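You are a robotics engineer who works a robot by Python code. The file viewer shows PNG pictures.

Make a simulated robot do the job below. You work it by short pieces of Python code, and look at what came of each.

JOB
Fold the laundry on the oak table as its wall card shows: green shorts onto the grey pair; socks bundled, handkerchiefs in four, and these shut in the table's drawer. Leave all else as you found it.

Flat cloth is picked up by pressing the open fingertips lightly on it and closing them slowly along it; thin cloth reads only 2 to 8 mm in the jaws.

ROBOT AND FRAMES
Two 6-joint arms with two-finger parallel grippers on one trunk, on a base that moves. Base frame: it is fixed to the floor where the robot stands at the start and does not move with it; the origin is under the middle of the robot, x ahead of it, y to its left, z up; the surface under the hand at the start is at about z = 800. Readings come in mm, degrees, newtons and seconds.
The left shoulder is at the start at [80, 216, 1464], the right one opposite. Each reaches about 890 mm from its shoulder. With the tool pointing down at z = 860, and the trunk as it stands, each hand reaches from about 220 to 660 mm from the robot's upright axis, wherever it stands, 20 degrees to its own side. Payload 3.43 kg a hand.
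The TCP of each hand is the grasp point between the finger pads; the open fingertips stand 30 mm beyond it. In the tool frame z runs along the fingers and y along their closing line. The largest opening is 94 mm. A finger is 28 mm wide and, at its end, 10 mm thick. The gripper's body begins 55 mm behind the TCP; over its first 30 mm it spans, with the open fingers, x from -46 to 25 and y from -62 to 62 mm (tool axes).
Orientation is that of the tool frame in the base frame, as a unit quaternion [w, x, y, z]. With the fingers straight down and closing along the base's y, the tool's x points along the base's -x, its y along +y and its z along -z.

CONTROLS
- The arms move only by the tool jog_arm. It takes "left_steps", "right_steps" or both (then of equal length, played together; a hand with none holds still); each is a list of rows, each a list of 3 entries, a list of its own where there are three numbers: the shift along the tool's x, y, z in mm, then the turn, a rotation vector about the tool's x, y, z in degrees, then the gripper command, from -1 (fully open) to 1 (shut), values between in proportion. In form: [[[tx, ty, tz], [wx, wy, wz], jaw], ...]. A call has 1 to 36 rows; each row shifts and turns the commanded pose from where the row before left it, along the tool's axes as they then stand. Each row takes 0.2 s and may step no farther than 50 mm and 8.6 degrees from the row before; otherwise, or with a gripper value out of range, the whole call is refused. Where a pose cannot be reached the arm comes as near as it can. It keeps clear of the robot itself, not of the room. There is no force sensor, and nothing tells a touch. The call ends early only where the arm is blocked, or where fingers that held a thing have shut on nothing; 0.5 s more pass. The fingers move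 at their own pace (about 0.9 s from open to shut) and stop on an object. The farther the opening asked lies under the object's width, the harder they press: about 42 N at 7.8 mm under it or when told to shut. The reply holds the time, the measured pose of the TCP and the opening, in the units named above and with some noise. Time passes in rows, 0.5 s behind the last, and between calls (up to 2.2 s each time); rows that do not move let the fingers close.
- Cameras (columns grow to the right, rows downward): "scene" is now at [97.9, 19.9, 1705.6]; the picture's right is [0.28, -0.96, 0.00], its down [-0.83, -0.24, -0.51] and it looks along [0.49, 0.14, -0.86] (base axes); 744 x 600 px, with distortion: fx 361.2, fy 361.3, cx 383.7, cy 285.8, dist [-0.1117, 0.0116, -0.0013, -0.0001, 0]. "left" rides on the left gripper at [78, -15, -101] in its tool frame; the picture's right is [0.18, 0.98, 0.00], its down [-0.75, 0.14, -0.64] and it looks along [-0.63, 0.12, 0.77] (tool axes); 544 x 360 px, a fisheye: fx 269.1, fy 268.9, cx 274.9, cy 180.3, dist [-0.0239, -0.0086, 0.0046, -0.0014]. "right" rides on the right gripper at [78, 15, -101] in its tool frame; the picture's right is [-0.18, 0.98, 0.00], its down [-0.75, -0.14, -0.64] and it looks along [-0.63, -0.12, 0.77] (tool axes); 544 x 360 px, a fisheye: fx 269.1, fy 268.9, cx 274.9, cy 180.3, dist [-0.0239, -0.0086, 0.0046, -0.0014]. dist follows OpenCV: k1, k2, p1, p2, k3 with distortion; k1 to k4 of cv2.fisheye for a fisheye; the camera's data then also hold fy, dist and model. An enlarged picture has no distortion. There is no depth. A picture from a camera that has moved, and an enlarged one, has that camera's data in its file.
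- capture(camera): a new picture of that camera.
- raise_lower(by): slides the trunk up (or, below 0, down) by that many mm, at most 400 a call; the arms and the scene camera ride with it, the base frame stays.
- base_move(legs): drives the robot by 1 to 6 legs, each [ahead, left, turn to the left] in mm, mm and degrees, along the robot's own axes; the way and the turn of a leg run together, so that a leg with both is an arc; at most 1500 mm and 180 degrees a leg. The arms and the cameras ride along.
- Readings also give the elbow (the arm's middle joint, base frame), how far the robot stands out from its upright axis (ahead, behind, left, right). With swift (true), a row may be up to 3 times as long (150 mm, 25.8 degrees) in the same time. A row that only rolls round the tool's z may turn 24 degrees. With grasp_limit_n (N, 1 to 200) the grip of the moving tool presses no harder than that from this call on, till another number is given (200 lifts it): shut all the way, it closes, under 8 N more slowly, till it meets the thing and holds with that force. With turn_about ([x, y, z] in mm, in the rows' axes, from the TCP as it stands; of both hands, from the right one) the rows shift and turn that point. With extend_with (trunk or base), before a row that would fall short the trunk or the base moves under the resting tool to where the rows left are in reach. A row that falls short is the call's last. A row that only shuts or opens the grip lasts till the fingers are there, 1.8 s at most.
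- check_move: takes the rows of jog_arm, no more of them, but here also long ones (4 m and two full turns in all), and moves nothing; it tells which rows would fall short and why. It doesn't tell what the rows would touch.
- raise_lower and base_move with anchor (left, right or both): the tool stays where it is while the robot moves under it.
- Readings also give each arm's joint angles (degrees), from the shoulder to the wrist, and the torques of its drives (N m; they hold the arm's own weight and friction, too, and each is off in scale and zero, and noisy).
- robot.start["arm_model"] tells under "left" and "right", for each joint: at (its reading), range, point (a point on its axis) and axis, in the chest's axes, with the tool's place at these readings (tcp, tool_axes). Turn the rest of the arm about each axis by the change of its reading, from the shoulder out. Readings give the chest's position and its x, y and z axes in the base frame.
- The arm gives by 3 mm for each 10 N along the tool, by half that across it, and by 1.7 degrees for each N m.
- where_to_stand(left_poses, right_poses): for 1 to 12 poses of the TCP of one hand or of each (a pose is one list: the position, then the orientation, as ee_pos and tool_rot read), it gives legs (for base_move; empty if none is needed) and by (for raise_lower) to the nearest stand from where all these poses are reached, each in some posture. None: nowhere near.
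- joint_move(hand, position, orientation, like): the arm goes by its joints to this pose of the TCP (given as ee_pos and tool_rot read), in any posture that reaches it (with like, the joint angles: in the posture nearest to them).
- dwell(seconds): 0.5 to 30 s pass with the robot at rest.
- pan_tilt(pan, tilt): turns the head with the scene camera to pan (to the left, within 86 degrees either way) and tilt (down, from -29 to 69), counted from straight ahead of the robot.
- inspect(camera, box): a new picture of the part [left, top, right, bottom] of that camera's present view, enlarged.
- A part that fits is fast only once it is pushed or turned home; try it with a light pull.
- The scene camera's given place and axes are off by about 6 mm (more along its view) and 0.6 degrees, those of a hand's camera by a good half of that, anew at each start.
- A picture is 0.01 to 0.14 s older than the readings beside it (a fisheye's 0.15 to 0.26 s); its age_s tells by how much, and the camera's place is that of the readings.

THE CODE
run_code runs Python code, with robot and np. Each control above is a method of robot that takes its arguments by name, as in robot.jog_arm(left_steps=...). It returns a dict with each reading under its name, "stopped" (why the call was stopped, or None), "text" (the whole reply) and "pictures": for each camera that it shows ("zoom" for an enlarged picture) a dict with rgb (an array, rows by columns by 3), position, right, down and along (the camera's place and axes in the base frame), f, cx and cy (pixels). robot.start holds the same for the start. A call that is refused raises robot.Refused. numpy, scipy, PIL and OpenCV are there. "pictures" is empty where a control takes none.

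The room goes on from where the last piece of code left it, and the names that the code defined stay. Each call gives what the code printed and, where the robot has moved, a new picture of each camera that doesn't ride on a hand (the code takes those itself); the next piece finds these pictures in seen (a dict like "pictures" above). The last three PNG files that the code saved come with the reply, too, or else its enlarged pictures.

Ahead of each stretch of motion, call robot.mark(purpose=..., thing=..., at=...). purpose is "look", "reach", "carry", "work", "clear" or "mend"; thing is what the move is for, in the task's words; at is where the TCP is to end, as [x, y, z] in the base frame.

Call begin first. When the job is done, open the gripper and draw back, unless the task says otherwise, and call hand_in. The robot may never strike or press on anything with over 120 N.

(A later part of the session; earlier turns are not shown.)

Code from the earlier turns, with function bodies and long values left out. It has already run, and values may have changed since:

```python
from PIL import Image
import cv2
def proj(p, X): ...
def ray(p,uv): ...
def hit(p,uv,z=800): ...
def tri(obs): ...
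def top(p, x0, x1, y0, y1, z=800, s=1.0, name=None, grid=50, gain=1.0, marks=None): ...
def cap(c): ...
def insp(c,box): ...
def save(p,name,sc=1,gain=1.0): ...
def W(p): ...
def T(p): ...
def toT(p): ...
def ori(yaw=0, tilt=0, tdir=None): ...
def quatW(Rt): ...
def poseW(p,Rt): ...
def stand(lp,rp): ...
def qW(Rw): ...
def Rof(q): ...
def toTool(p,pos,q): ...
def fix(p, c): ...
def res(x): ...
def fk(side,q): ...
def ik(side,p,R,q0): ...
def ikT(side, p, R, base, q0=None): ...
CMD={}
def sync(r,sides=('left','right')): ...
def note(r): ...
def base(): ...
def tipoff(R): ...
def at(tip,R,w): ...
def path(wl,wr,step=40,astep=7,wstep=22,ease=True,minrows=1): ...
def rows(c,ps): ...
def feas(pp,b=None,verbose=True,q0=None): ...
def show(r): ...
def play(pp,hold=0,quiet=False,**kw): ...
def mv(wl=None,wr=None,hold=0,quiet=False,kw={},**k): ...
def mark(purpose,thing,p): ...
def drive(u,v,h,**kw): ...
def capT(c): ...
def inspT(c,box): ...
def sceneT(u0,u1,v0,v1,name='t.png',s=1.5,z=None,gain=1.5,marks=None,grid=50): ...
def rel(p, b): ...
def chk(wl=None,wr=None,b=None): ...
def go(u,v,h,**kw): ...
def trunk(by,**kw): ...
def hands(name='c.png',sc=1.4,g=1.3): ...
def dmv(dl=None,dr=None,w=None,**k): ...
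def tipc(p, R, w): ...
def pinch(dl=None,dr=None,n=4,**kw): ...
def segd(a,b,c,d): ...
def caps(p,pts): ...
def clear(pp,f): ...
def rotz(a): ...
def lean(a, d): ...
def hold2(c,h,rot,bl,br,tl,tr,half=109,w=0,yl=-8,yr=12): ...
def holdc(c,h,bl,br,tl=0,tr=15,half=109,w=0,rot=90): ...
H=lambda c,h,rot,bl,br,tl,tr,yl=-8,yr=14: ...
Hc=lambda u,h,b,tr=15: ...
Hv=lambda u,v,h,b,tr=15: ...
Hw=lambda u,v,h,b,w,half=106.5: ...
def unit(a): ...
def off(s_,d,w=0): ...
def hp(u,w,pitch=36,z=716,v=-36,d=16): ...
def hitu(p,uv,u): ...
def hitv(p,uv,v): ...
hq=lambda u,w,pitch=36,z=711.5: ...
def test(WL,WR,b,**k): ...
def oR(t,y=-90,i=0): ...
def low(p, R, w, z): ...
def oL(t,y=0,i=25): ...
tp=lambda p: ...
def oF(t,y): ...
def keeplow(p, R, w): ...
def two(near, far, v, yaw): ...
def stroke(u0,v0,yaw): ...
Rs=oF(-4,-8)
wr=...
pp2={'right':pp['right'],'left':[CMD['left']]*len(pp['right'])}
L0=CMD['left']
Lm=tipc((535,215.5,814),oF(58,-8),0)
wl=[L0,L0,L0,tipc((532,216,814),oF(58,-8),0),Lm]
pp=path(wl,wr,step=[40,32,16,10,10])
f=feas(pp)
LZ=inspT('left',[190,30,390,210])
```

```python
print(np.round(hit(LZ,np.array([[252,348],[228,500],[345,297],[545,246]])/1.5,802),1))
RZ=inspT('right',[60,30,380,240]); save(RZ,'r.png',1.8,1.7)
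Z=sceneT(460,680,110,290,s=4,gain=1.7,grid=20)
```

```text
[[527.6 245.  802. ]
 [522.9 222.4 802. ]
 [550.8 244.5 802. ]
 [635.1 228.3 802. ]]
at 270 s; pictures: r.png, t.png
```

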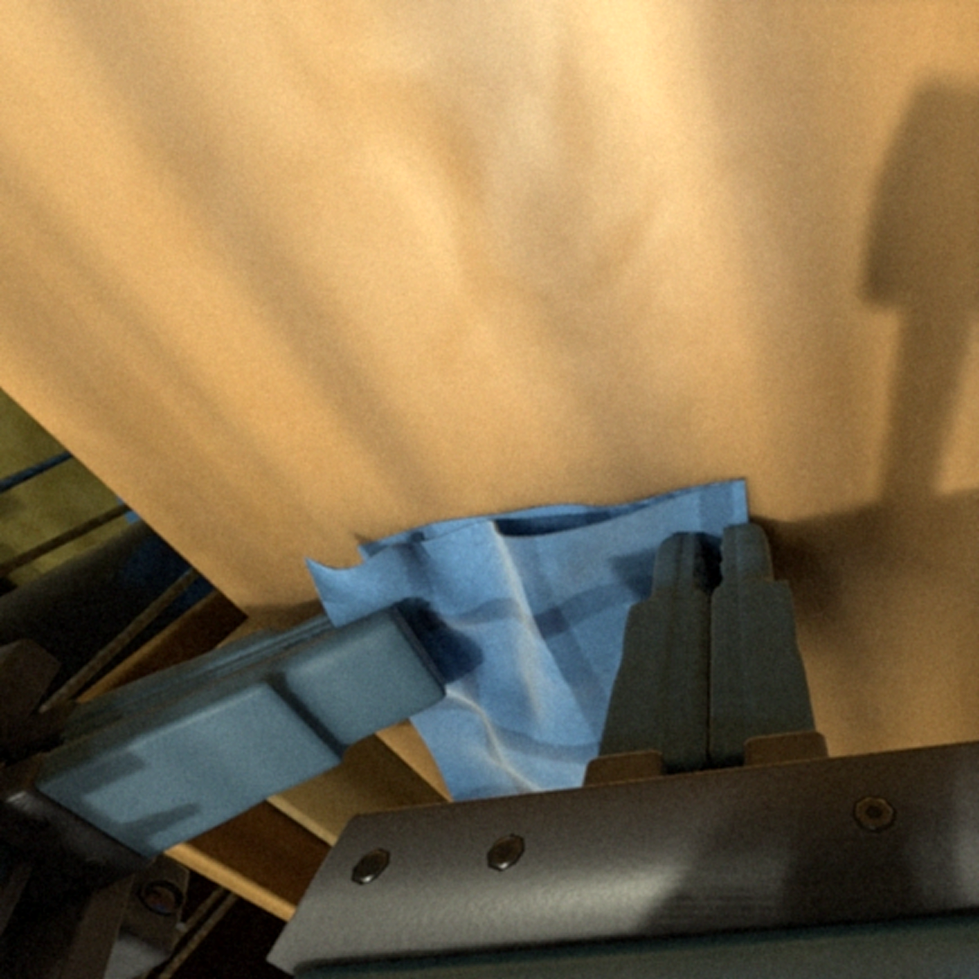

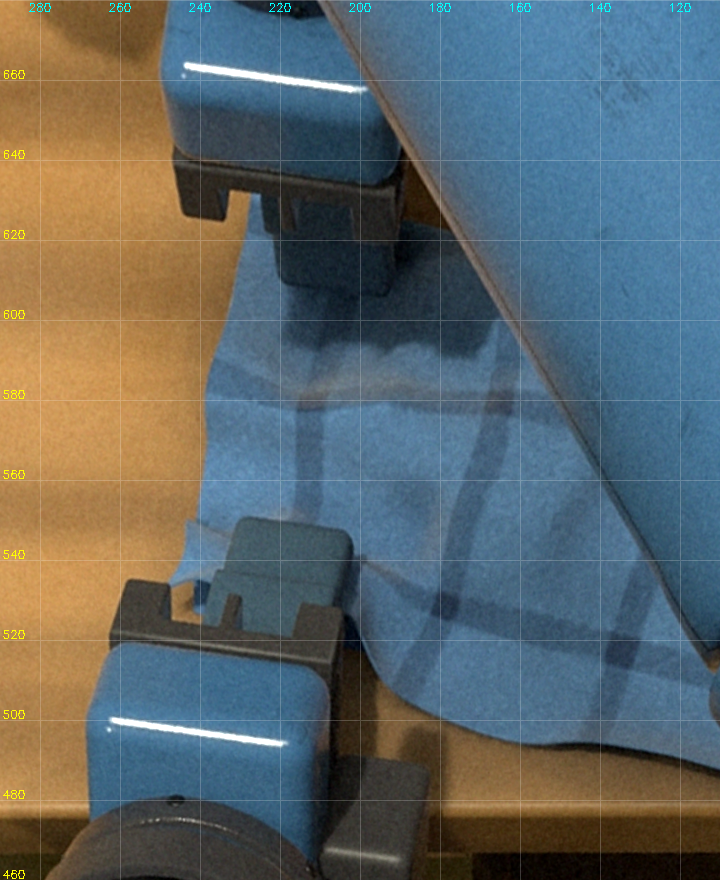

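```python
mark('clear',"blue handkerchief",(470,300,870))
Rf=oF(58,-8); c=CMD['right']; cp=[c[0]+[0,0,-2.5],c[1],c[2]]
P=np.array([535,215.5,814.])
wl=[keeplow(P,Rf,20),keeplow(P+[-35,5,-1],Rf,20),keeplow(P+[-52,30,8],oF(52,-8),24),tipc((480,320,850),oF(40,-8),34)]
wr=[cp,cp,tipc((612,195,830),oF(0,-2),20),tipc((560,130,880),lean(8,0)@ori(-40,0),40)]
pp=path(wl,wr,step=[8,14,25,36],wstep=12); f=feas(pp); clear(pp,f)
r=play(pp)
L1,R1=hands(sc=1.5,g=1.6)
Z=sceneT(440,700,-30,290,s=3,gain=1.7,grid=20)
```

```text
left 14 err 0.0 bad [] qmin [-36. -31. 108. -39. -59. -93.] qmax [ -6. -21. 129.   2. -37. -42.] dq 13.3 elbz 997 camz 887
right 14 err 0.0 bad [] qmin [ -31.   13.   62.   -4. -109.   67.] qmax [-29.  31. 103.  -0. -93. 129.] dq 7.6 elbz 1004 camz 933
clearance [36, 34, 39, 50, 62, 79, 87, 92, 78, 70, 68, 72, 81, 86] (3, 3)
left tcp [460.9 323.5 872.8] tip [480.  320.8 849.8] err [ 0.   0.8 -0.2] rot [-0.2  0.3 -0.4] w 34.8 tq [1.66, -0.67, 0.69, 7.9, 0.06, 0.73, -0.12]
right tcp [556.8 130.2 910.4] tip [550.4 139.2 879.2] err [1.  0.2 0.7] rot [-0.1  0.4 -0.3] w 40.2 tq [1.61, 15.32, 0.48, 7.37, 0.25, 0.24, 0.12]
t 273.9 stopped None base [  78.8  142.7    0.  1348. ]
at 274 s; pictures: scene, c.png, t.png
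```

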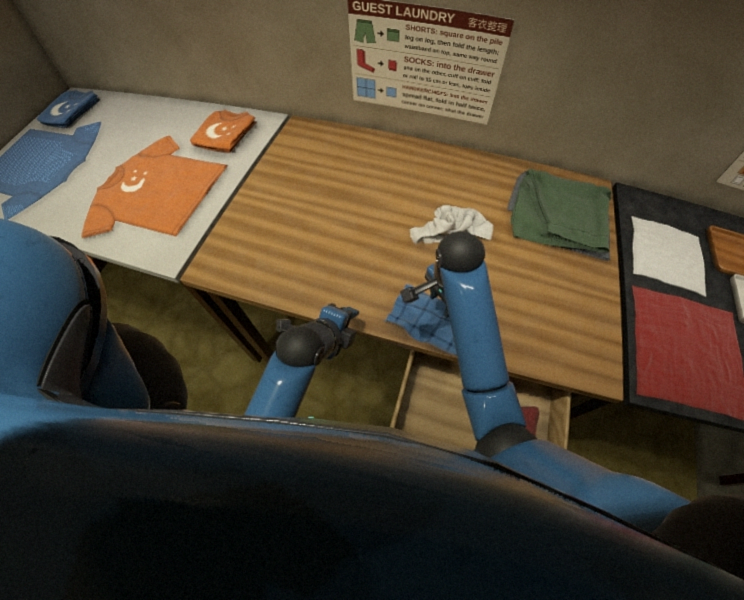

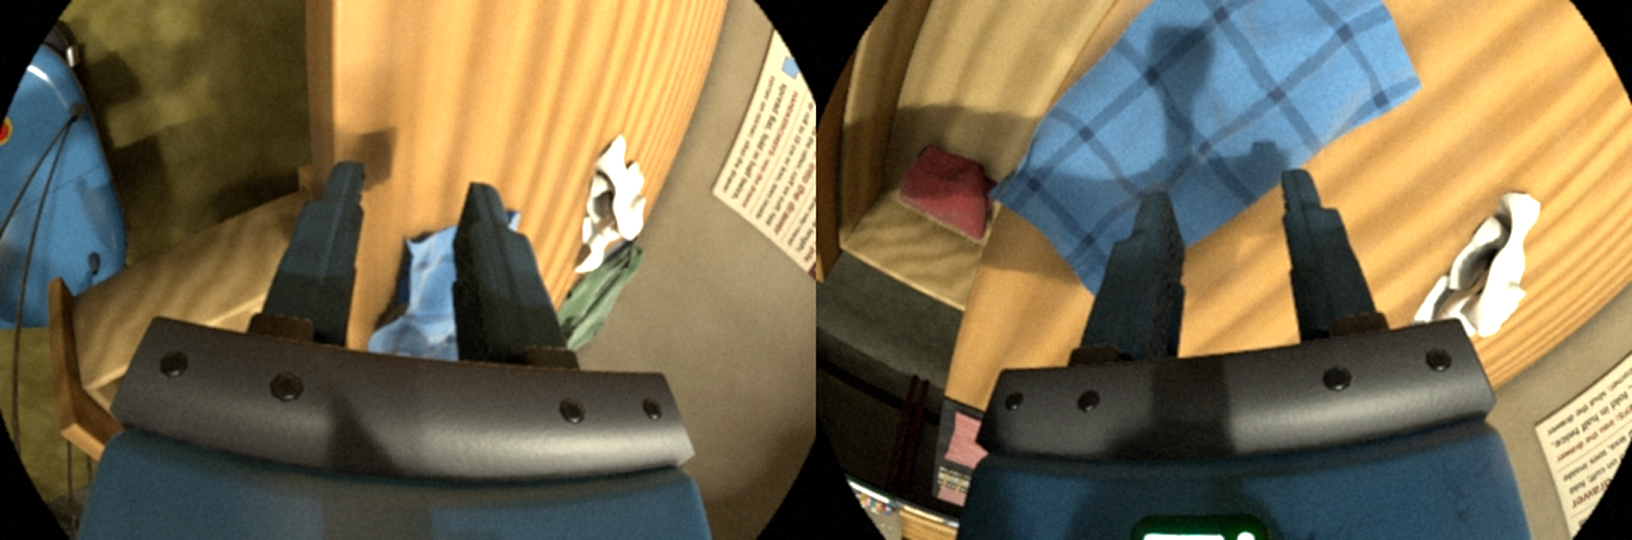

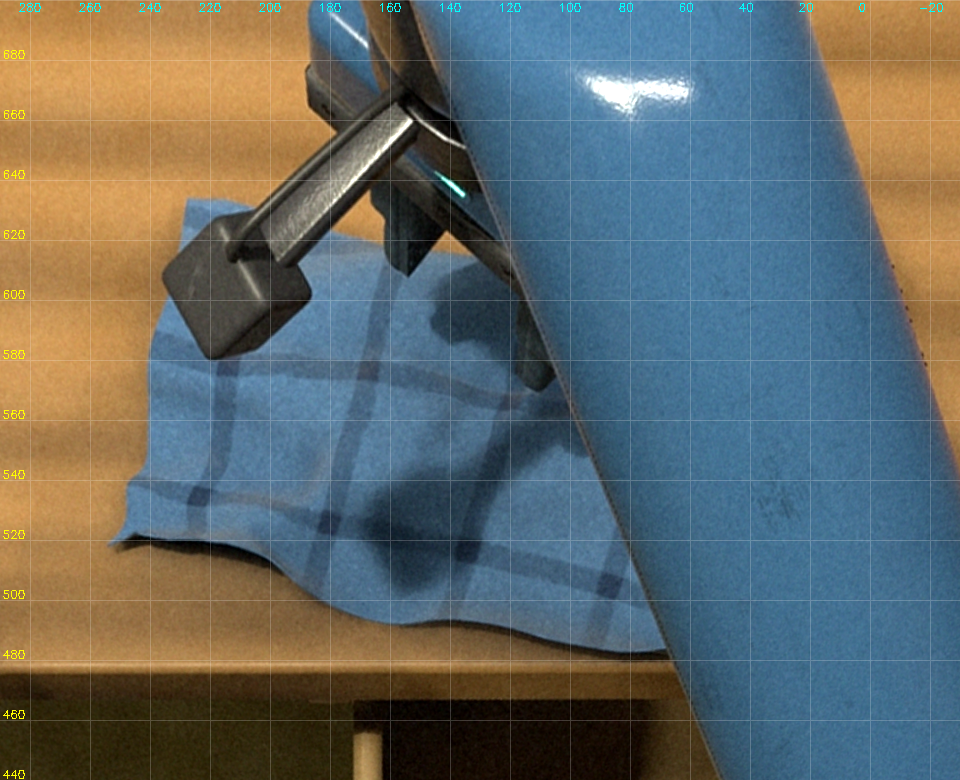

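```python
top(R1,450,660,-20,270,z=806,s=3.4,gain=1.6,grid=20,name='t.png',marks=[(562,122.5)])
Rm=ori(-12,0)
wr=[low((562,123),lean(2,0)@ori(-18,0),48,835),low((562,122.5),Rm,48,800.0)]
pp=path(None,wr,step=[24,13]); pp2={'right':pp['right'],'left':[CMD['left']]*len(pp['right'])}; f=feas(pp2); clear(pp2,f)
```

```text
right 8 err 0.0 bad [] qmin [ -28.   14.   86.   -3. -109.   38.] qmax [ -26.   15.  102.   -0. -102.   64.] dq 6.2 elbz 1004 camz 931
left 8 err 0.0 bad [] qmin [ -6. -30. 129.   2. -59. -93.] qmax [ -6. -30. 129.   2. -59. -93.] dq 0.0 elbz 1015 camz 950
clearance [89, 96, 104, 111, 115, 119, 122, 124] (3, 5)
at 274 s; pictures: t.png
```

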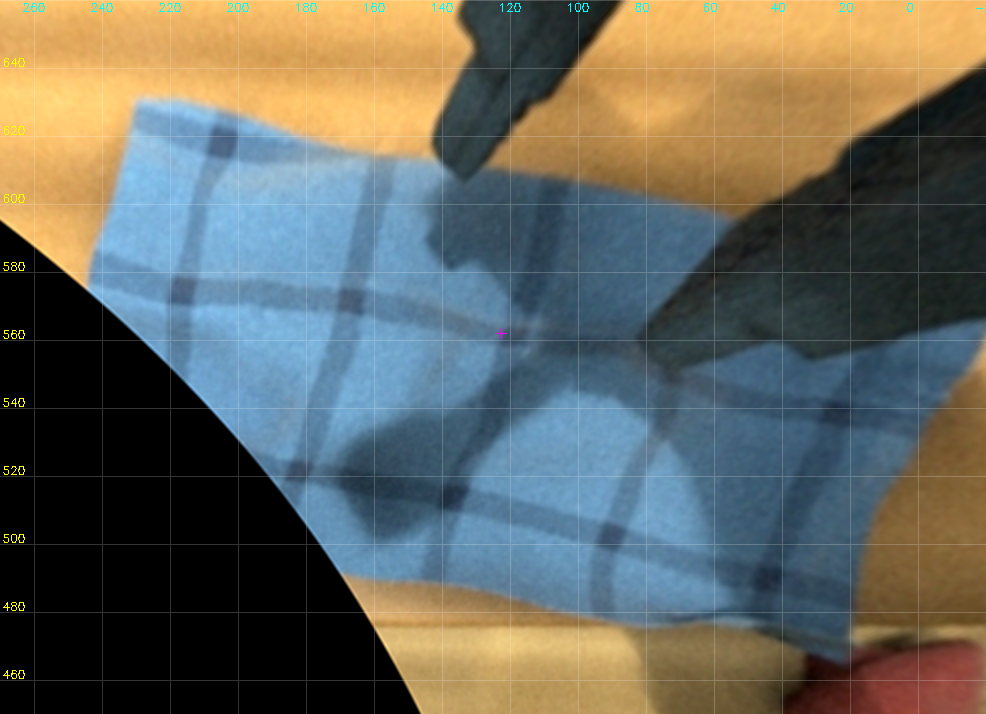

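```python
Rm=ori(-13,0)
wr=[low((558,122.5),lean(2,0)@ori(-18,0),48,835),low((558,122),Rm,48,800.0)]
mark('reach',"blue handkerchief, middle line",wr[-1][0])
r=mv(None,wr,step=[24,13])
R1=capT('right'); a=top(R1,470,640,40,210,z=803,s=4,gain=1.7,grid=20)
r=pinch(dr=(0,0,0),n=5)
R2=capT('right'); b=top(R2,470,640,40,210,z=803,s=4,gain=1.7,grid=20)
Image.fromarray(np.hstack([a,b])).save('t.png')
L1,R1=hands(sc=1.5,g=1.6)
```

```text
left tcp [460.8 323.4 872.9] tip [479.9 320.7 849.9] err [-0.1  0.7 -0.1] rot [-0.3  0.2 -0.3] w 34.8 tq [1.93, -0.64, 0.73, 7.59, 0.16, 0.71, -0.19]
right tcp [559.3 121.9 831.5] tip [559.3 121.9 801.5] err [ 1.3 -0.1  1.5] rot [ 0.1  0.1 -0.2] w 48.3 tq [0.93, 14.23, 0.29, 6.3, 0.41, 0.51, 0.07]
t 275.8 stopped None base [  78.6  142.7    0.  1348.1]
left tcp [460.7 323.3 872.9] tip [479.8 320.7 849.9] err [-0.2  0.7 -0.1] rot [-0.3  0.2 -0.3] w 34.8 tq [1.57, -0.53, 0.55, 7.67, 0.09, 0.68, -0.17]
right tcp [559.5 122.1 832. ] tip [559.5 122.1 802. ] err [1.5 0.1 2. ] rot [-0.1  0.1 -0.3] w 8.4 tq [1.06, 14.51, 0.24, 6.22, 0.47, 0.19, 0.04]
t 278.4 stopped None base [  78.4  142.6    0.  1348. ]
at 278 s; pictures: scene, t.png, c.png
```

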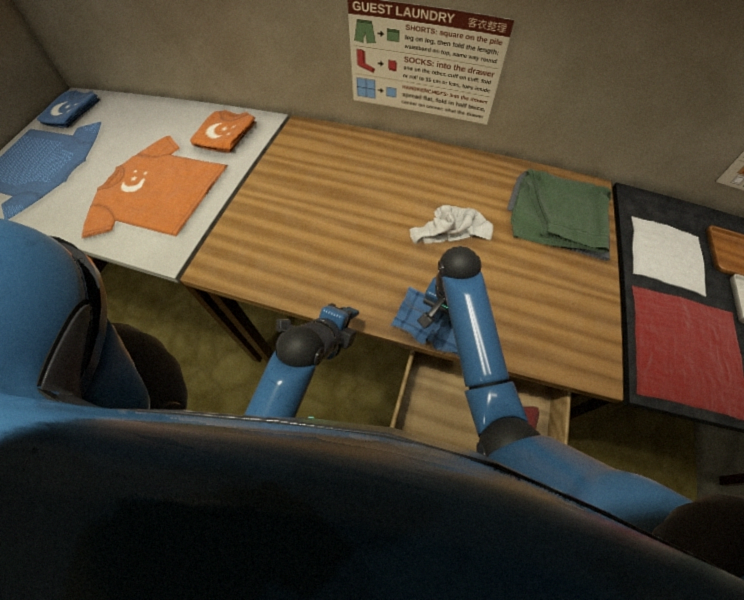

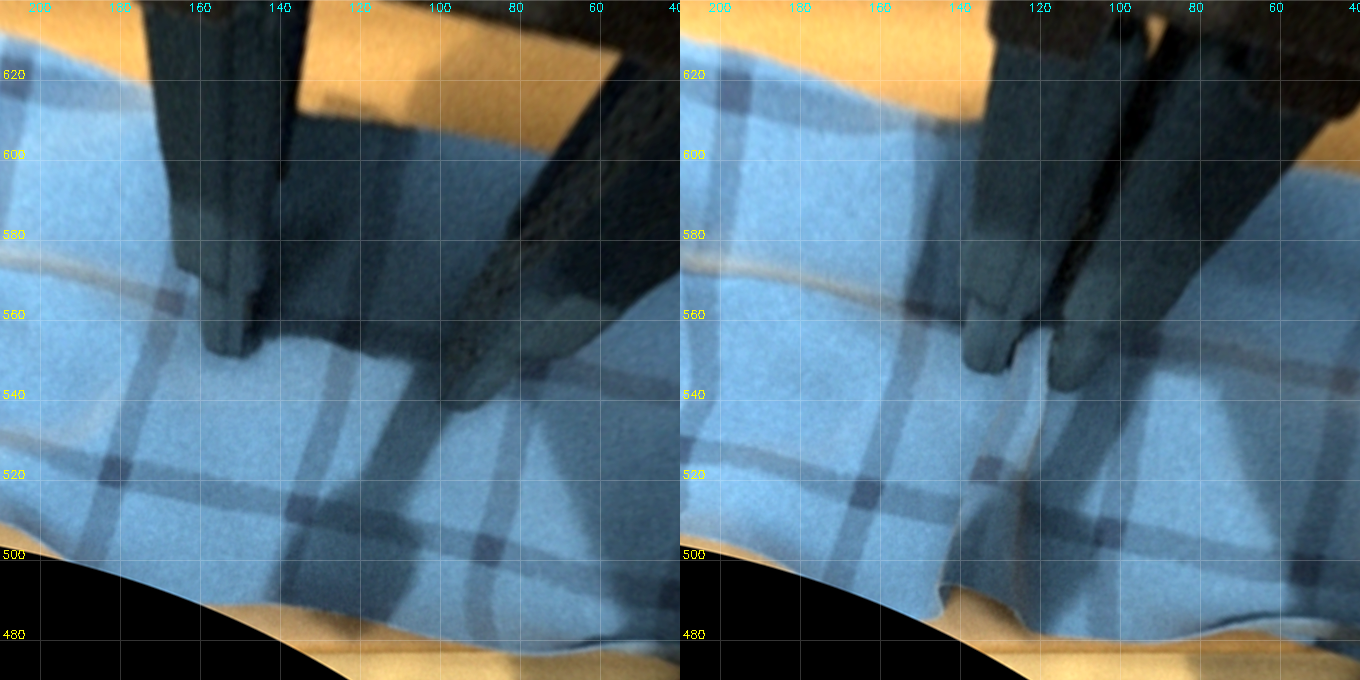

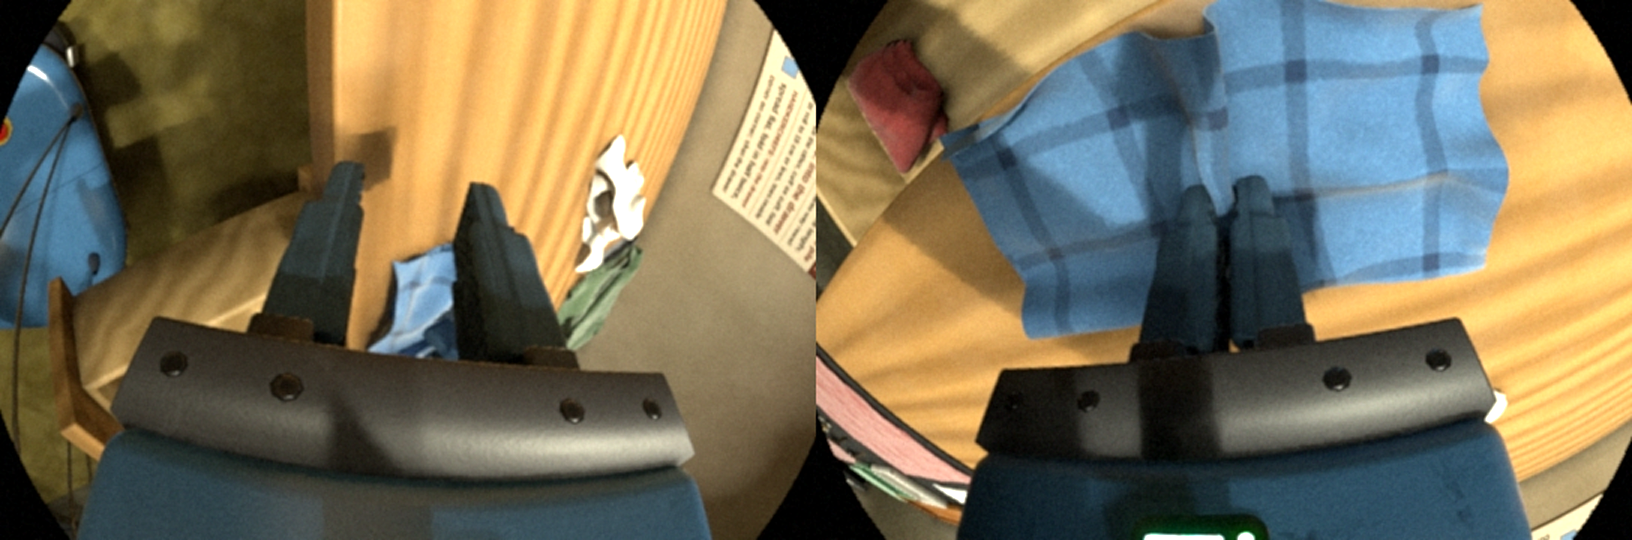

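```python
mark('work',"blue handkerchief: second fold",(545,125,945))
wr=[tipc((558,122,850),lean(2,0)@ori(-12,0),0),tipc((548,124,915),lean(11,0)@ori(-6,0),0)]
pp=path(None,wr,step=20); f=feas(pp)
if f['right'][1].max()<1.5: r=play(pp)
L1,R1=hands(sc=1.5,g=1.6)
S=inspT('scene',[370,255,500,375]); save(S,'s.png',1.2,1.9)
```

```text
right 7 err 0.0 bad [] qmin [ -30.   12.   89.   -6. -114.   33.] qmax [ -26.   15.  111.   -0. -103.   39.] dq 4.5 elbz 1002 camz 940
left tcp [460.9 323.5 872.8] tip [479.9 320.8 849.8] err [-0.1  0.8 -0.2] rot [-0.3  0.2 -0.3] w 34.8 tq [1.73, -1.09, 0.54, 7.63, 0.13, 0.7, -0.19]
right tcp [542.6 124.2 944.8] tip [534.6 125.6 912.7] err [0.3 0.2 0.4] rot [ 0.2  0.2 -0.5] w 7.3 tq [1.47, 13.87, 0.33, 7.37, 0.29, 0.31, 0.13]
t 280.2 stopped None base [  78.7  142.7    0.  1348. ]
at 281 s; pictures: scene, c.png, s.png
```

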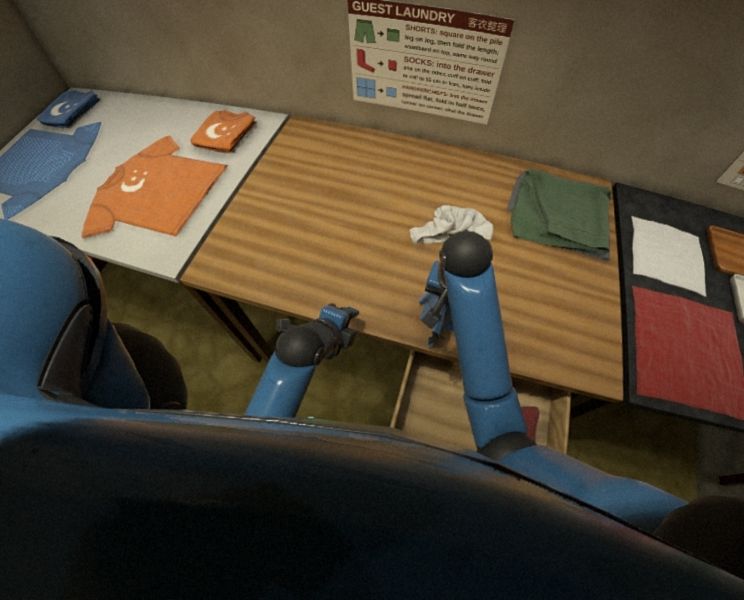

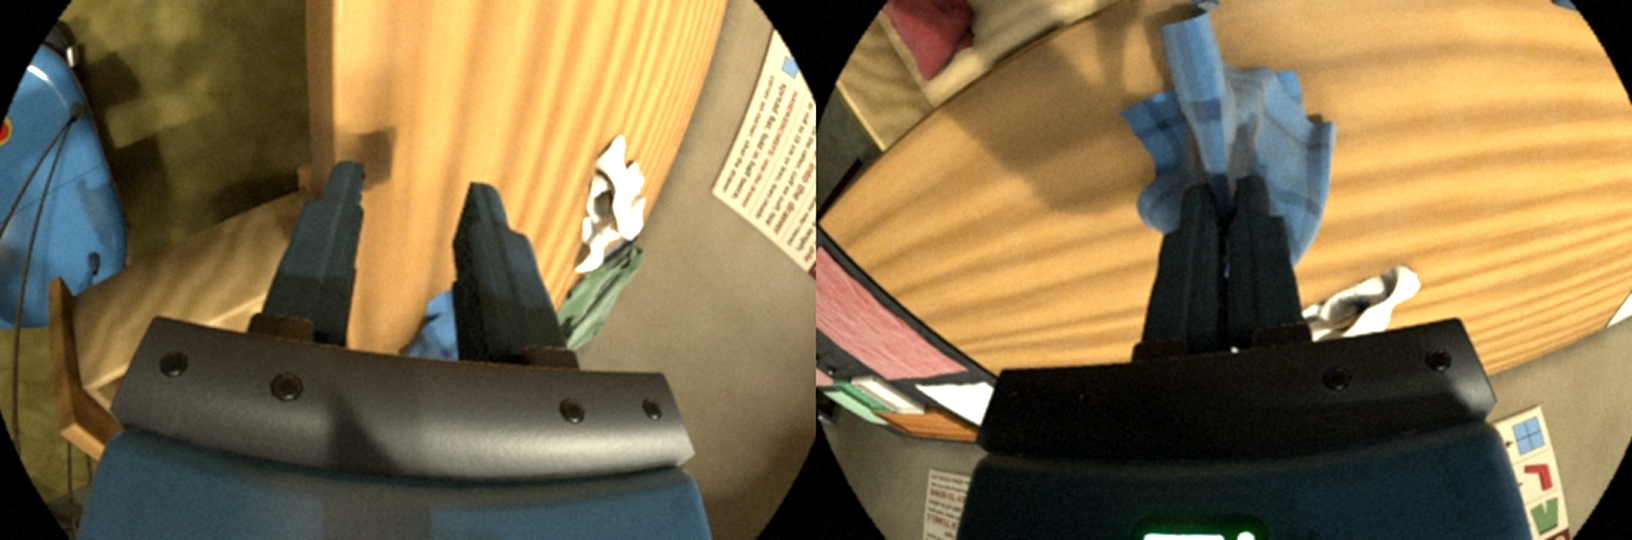

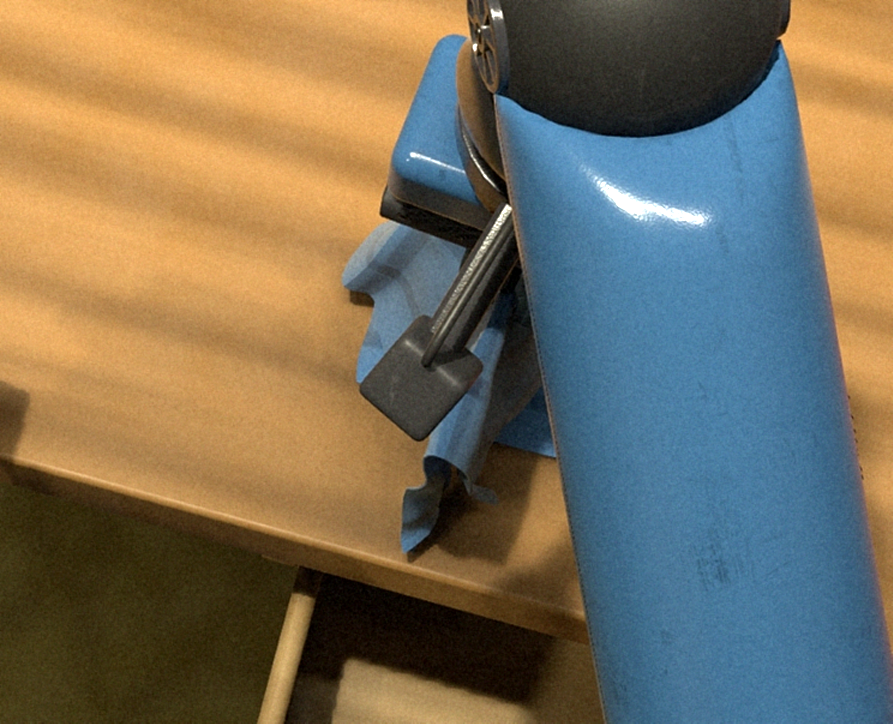

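```python
RZ=inspT('right',[170,0,380,200]); save(RZ,'r.png',1.9,2.0)
LZ=inspT('left',[240,160,340,250]); save(LZ,'l.png',1.2,2.0)
```

```text
at 281 s; pictures: r.png, l.png
```

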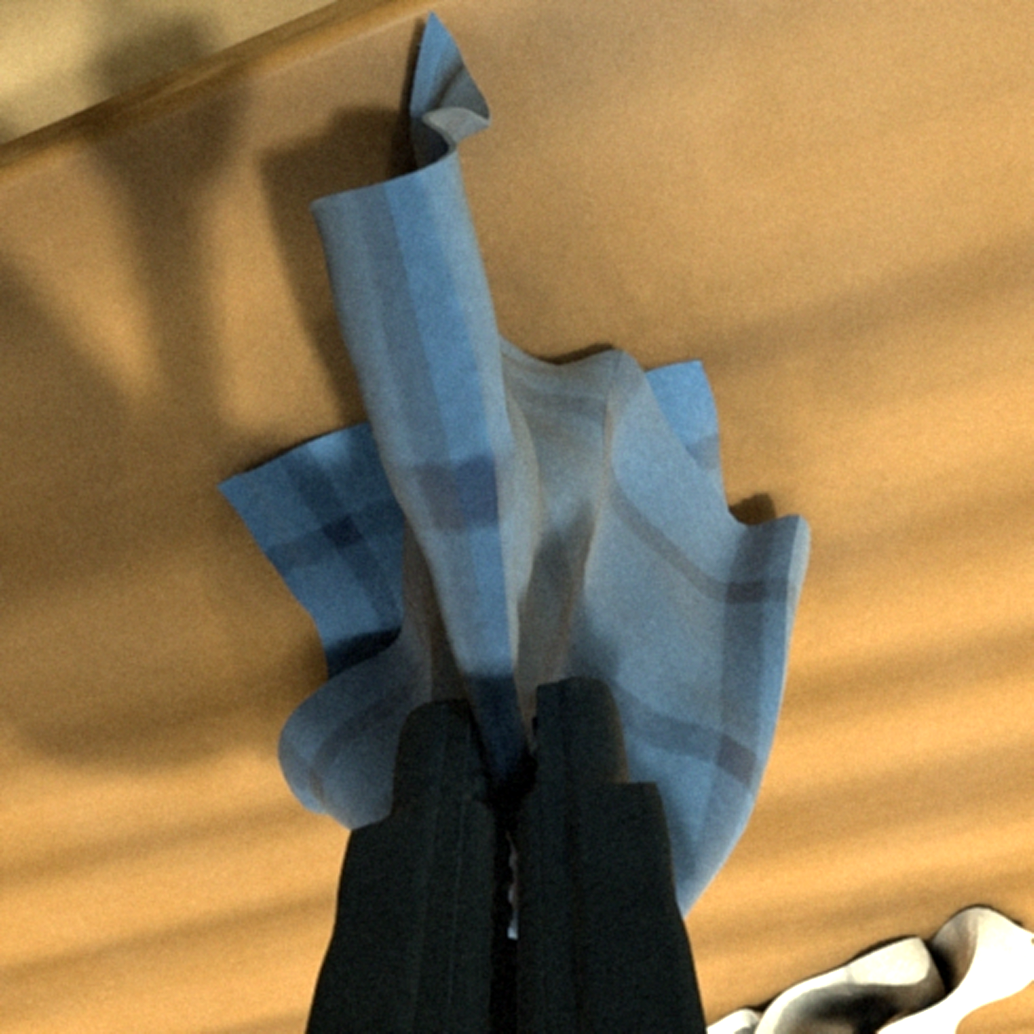

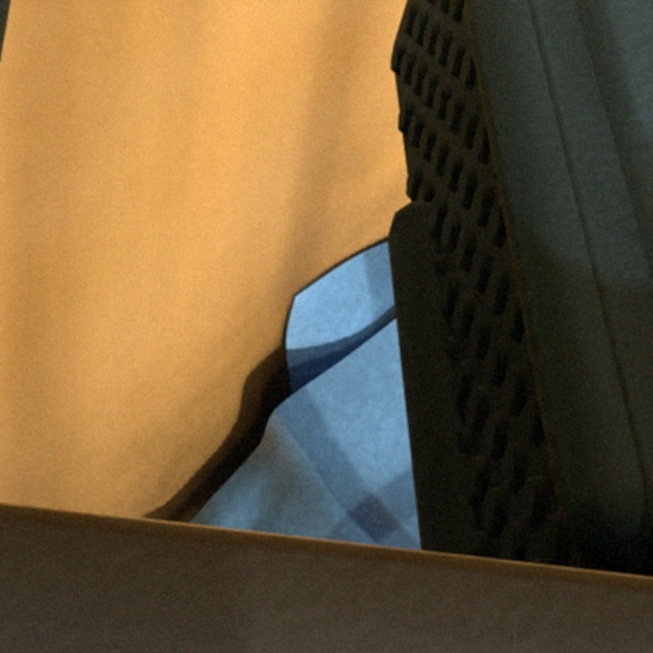

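```python
print('base corners',np.round(hit(RZ,np.array([[220,487],[700,362]])/1.9,801.5),1))
print('flapL',tri([(RZ,np.array([432,13])/1.9),(S,np.array([405,555])/1.2)]))
print('flapL2',tri([(RZ,np.array([490,118])/1.9),(S,np.array([404,491])/1.2)]))
print('ridge end',tri([(RZ,np.array([388,181])/1.9),(S,np.array([437,456])/1.2)]))
S2=inspT('scene',[415,315,460,355]); save(S2,'s.png',1.3,2.2)
print(tri([(RZ,np.array([700,362])/1.9),(S,np.array([358,381])/1.2)]))
```

```text
base corners [[541.7  60.9 801.5]
 [549.  171.  801.5]]
flapL (array([477.16105246, 135.22044117, 814.95069074]), [array([-3.6,  2. ]), array([-2.6, -0.5])])
flapL2 (array([482.72194156, 141.75930368, 861.72598183]), [array([-2.4,  1.1]), array([-1.5, -0.3])])
ridge end (array([470.26182896, 134.59976749, 927.21577767]), [array([ 0., -0.]), array([ 0., -0.])])
(array([536.40431898, 167.9878261 , 829.39033747]), [array([-0.2, -0.4]), array([-0. , -0.3])])
at 281 s; pictures: s.png
```

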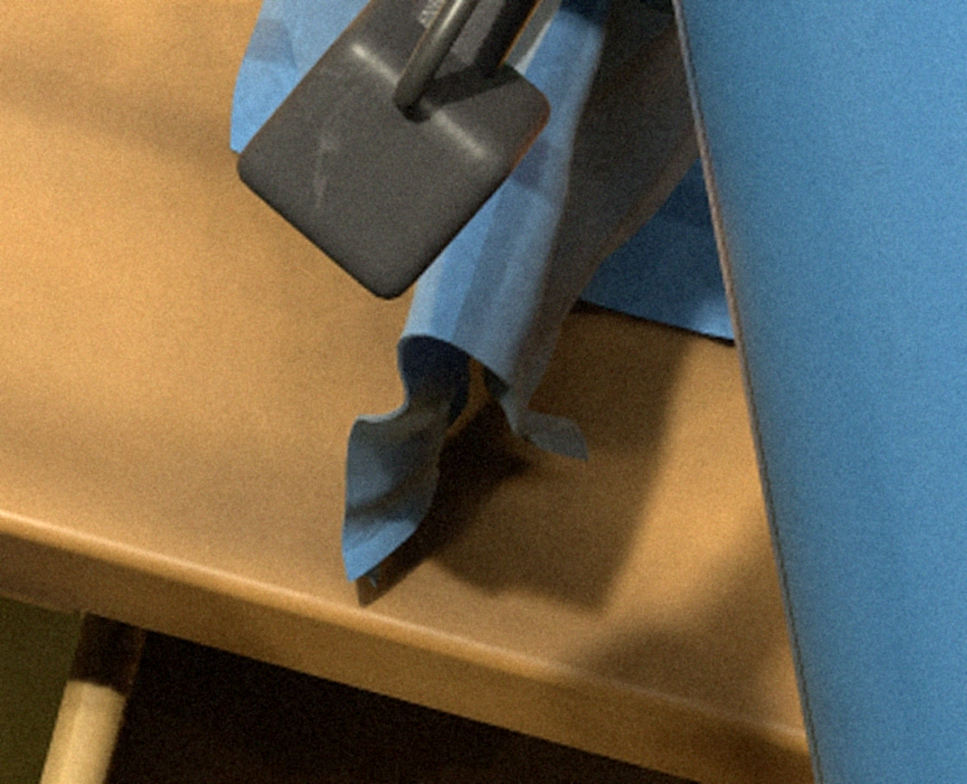

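```python
RLc=ori(-20,62)
tgt=np.array([495,133,827.])
wl=[tipc((440,230,850),lean(52,-12)@ori(-55,0),30),tipc(tgt-np.array([0.94,-0.34,0])*48+[0,0,4],RLc,26)]
pp=path(wl,None,step=32); pp2={'left':pp['left'],'right':[CMD['right']]*len(pp['left'])}; f=feas(pp2); clear(pp2,f)
mark('mend',"blue handkerchief: take its corners to spread it again",tgt)
if f['left'][1].max()<1.5: r=play(pp)
LZ=inspT('left',[170,20,390,220]); save(LZ,'l.png',1.8,2.0)
RZ=inspT('right',[170,0,380,200]); save(RZ,'r.png',1.5,2.0)
```

```text
left 14 err 0.0 bad [] qmin [-55. -37. 113. -53. -58. -88.] qmax [ -7. -29. 130.   1. -40.  63.] dq 15.8 elbz 1013 camz 824
right 14 err 0.0 bad [] qmin [ -30.   12.  111.   -6. -114.   33.] qmax [ -30.   12.  111.   -6. -114.   33.] dq 0.0 elbz 1001 camz 1029
clearance [122, 124, 126, 123, 120, 117, 114, 111, 109, 108, 104, 100, 97, 96] (4, 4)
left tcp [424.2 159.7 845.4] tip [442.9 152.8 819. ] err [-0.8  1.3  0.3] rot [-0.1  0.1  0.1] w 25.9 tq [1.71, -0.37, 0.52, 7.64, -0.55, 0.31, -0.11]
right tcp [543.  124.  945.2] tip [535.  125.5 913.1] err [ 0.7 -0.   0.8] rot [ 0.2  0.3 -0.5] w 7.3 tq [1.03, 14.36, 0.22, 7.54, 0.32, 0.31, 0.03]
t 284.0 stopped None base [  78.7  142.6    0.  1348. ]
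at 284 s; pictures: scene, l.png, r.png
```

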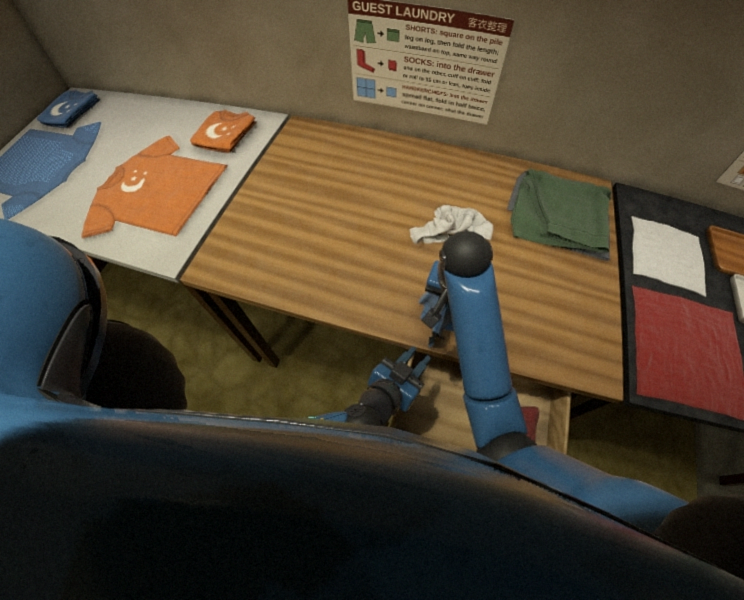

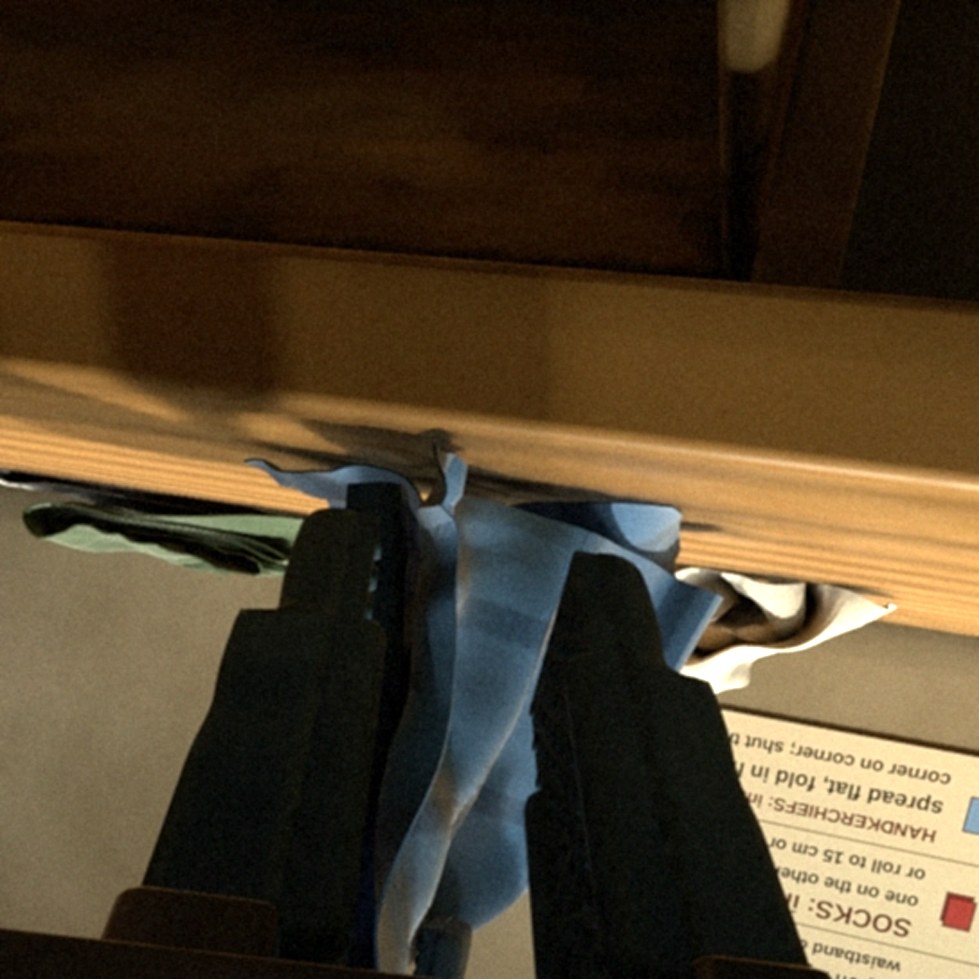

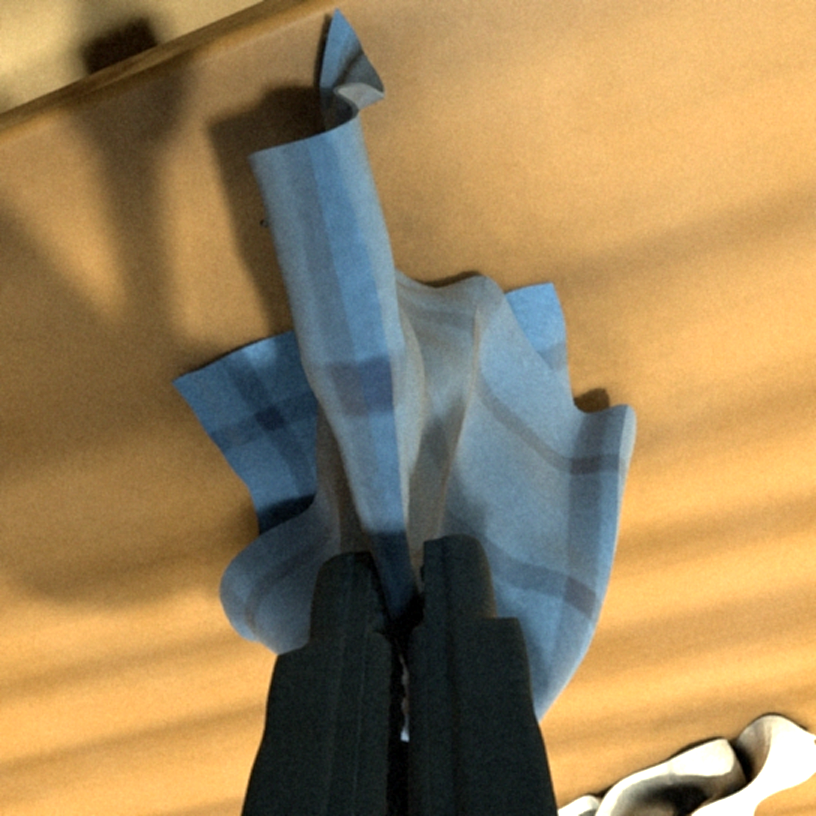

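```python
S2=inspT('scene',[415,315,460,355])
print('corner',tri([(LZ,np.array([437,447])/1.8),(RZ,np.array([337,10])/1.5),(S2,np.array([350,580])/1.3)]))
print('bend',tri([(LZ,np.array([440,765])/1.8),(RZ,np.array([383,95])/1.5),(S2,np.array([353,421])/1.3)]))
print('bend2',tri([(LZ,np.array([476,790])/1.8),(RZ,np.array([383,95])/1.5),(S2,np.array([353,421])/1.3)]))
print('rc',tri([(LZ,np.array([348,485])/1.8),(S2,np.array([586,458])/1.3)]))
print('rc2',tri([(LZ,np.array([415,492])/1.8),(S2,np.array([515,432])/1.3)]))
print('side',tri([(LZ,np.array([420,510])/1.8),(S2,np.array([440,465])/1.3)]))
im=LZ['rgb'].copy()
for tg in ((495,133,824),):
    R=RLc
    for y in (-11,11):
        q=np.array([np.array(tg)+R@[x,y,z] for x,z in ((-14,0),(14,0),(14,-20),(-14,-20))])
        cv2.polylines(im,[proj(LZ,q).round().astype(np.int32)],True,(255,0,0),1)
save(im,'l.png',1.8,2.0)
```

```text
corner (array([480.17716538, 134.02176392, 803.47292348]), [array([3.7, 2.5]), array([-1.1,  8.1]), array([-1.8, 11.7])])
bend (array([483.58812534, 141.40313058, 860.3916945 ]), [array([-1.3, -0.1]), array([-0.3,  2.6]), array([-4.,  1.])])
bend2 (array([483.15783982, 144.02066571, 863.54269435]), [array([-15.9,  -3.4]), array([9.5, 0.1]), array([-16.2,  -7. ])])
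rc (array([510.12884969, 104.0429361 , 809.38587312]), [array([-0.5, -0.2]), array([-0.8, -0.7])])
rc2 (array([512.23138311, 116.95244468, 808.38909541]), [array([-4.7, -1.3]), array([-7.8, -5.4])])
side (array([500.8349206 , 124.91481884, 812.91952814]), [array([1.2, 0.3]), array([2. , 1.3])])
at 284 s; pictures: l.png
```

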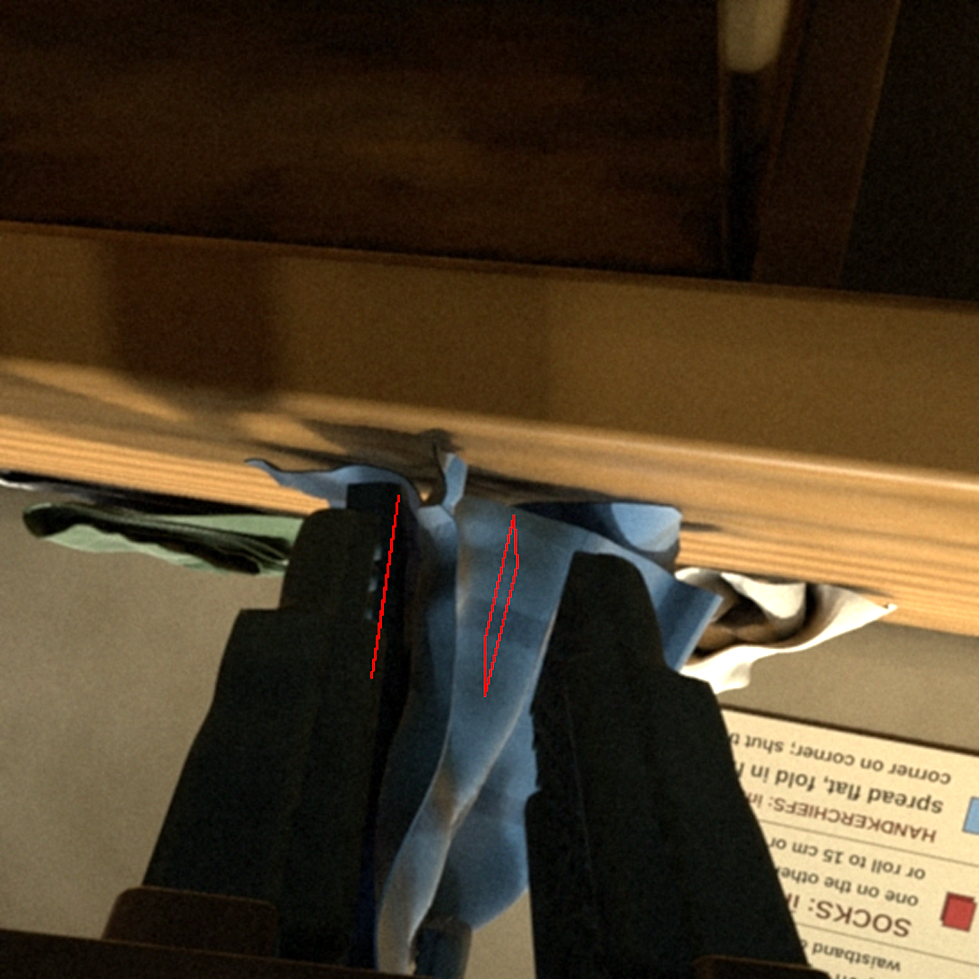

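```python
RLc=ori(-20,66)
r=mv([tipc((475,141.5,820),RLc,24),tipc((499,132,818),RLc,24)],None,step=16,quiet=True)
r=pinch(dl=(0,0,0),n=2)
LZ=inspT('left',[170,20,390,220]); save(LZ,'l.png',1.4,2.2)
S=inspT('scene',[390,295,490,375]); save(S,'s.png',1.2,1.9)
```

```text
left tcp [473.1 142.3 830.9] tip [493.5 134.9 805.9] err [-0.1  1.   0.7] rot [-0.3  0.3 -0. ] w 1.6 tq [1.76, 1.26, 0.34, 7.78, -0.42, 0.4, -0.14]
right tcp [543.  124.  945.1] tip [535.  125.5 913. ] err [ 0.7 -0.   0.7] rot [ 0.2  0.3 -0.5] w 7.3 tq [1.46, 14.46, 0.29, 7.13, 0.3, 0.36, 0.09]
t 286.7 stopped None base [  78.9  142.7    0.  1348. ]
at 287 s; pictures: scene, l.png, s.png
```

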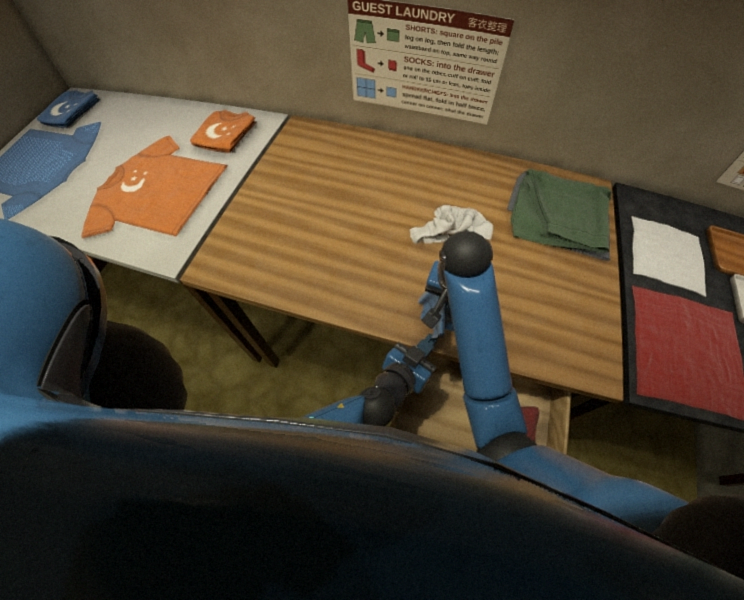

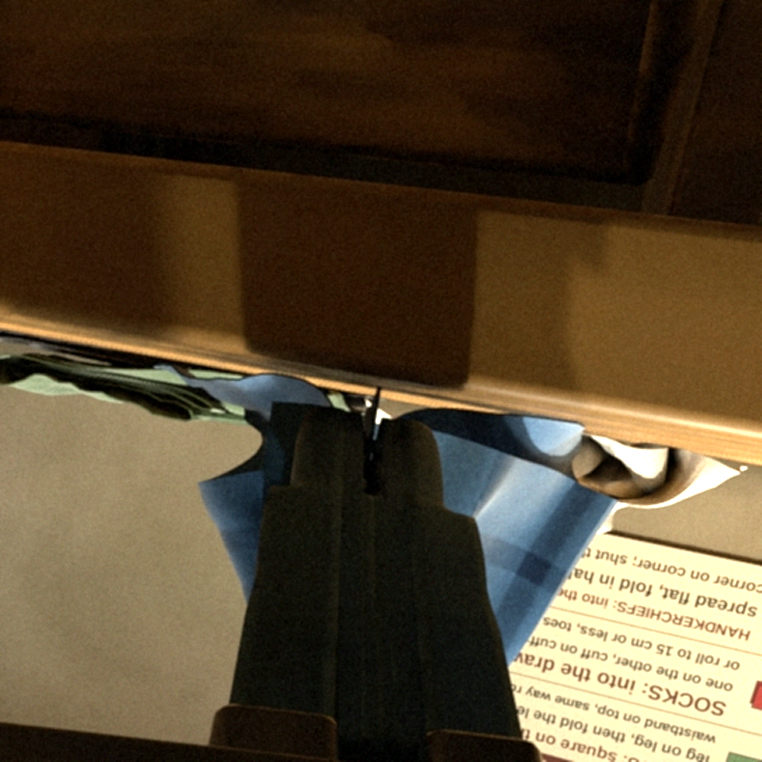

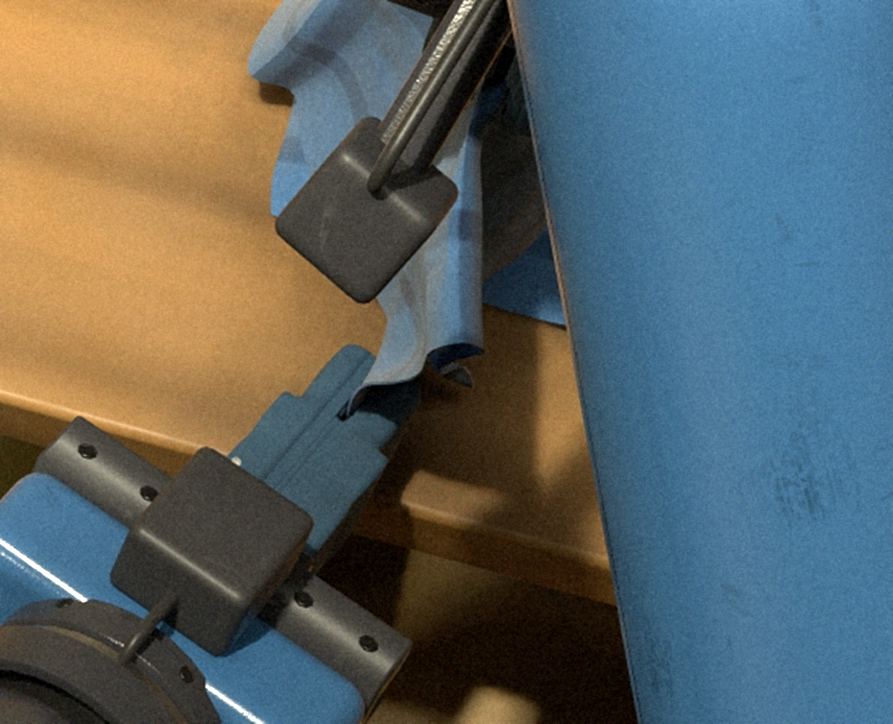

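```python
wl=[tipc((490,165,826),lean(62,-12)@ori(-30,0),0),tipc((478,235,824),lean(58,-5)@ori(-65,0),0),tipc((470,285,820),oF(56,0),0),tipc((466,305,820),oF(56,0),0)]
wr=[tipc((540,138,898),lean(10,0)@ori(-4,0),0),tipc((524,178,848),lean(5,0)@ori(0,0),0),tipc((516,205,816),lean(2,0)@ori(0,0),0),tipc((512,225,808),lean(1,0)@ori(0,0),0)]
pp=path(wl,wr,step=[22,26,22,14]); f=feas(pp); clear(pp,f)
print(np.round([np.linalg.norm(tp(a)-tp(b)) for a,b in zip(pp['left'],pp['right'])]))
```

```text
left 15 err 0.0 bad [] qmin [-49. -36. 105. -55. -43. -42.] qmax [-25. -23. 118. -39. -33.  60.] dq 8.6 elbz 999 camz 805
right 15 err 0.0 bad [] qmin [ -40.   11.   85.   -6. -113.   33.] qmax [ -30.   17.  111.   -1. -101.   40.] dq 2.5 elbz 1000 camz 938
clearance [69, 61, 55, 51, 47, 44, 41, 39, 39, 34, 30, 26, 23, 22, 21] (3, 5)
[105.  97.  92.  88.  84.  80.  78.  77.  77.  80.  84.  89.  93.  93.
  93.]
at 287 s; pictures: none, as the robot has not moved
```

```python
r=play(pp)
L1,R1=hands(sc=1.5,g=1.6)
Z=sceneT(420,680,40,360,s=3,gain=1.7,grid=20)
```

```text
left tcp [440.5 306.  836.7] tip [465.4 306.  819.9] err [-0.6  1.  -0.1] rot [-0.3 -0.1 -0.1] w 1.6 tq [1.27, -2.15, 0.61, 7.47, -0.46, 0.46, -0.16]
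right tcp [512.4 225.2 838.5] tip [508.  225.2 808.4] err [0.9 0.2 0.5] rot [ 0.1 -0.1 -0.2] w 7.3 tq [1.02, 15.86, 0.53, 7.81, 0.26, 0.12, 0.09]
t 290.2 stopped None base [  78.9  142.5    0.  1348. ]
at 290 s; pictures: scene, c.png, t.png
```

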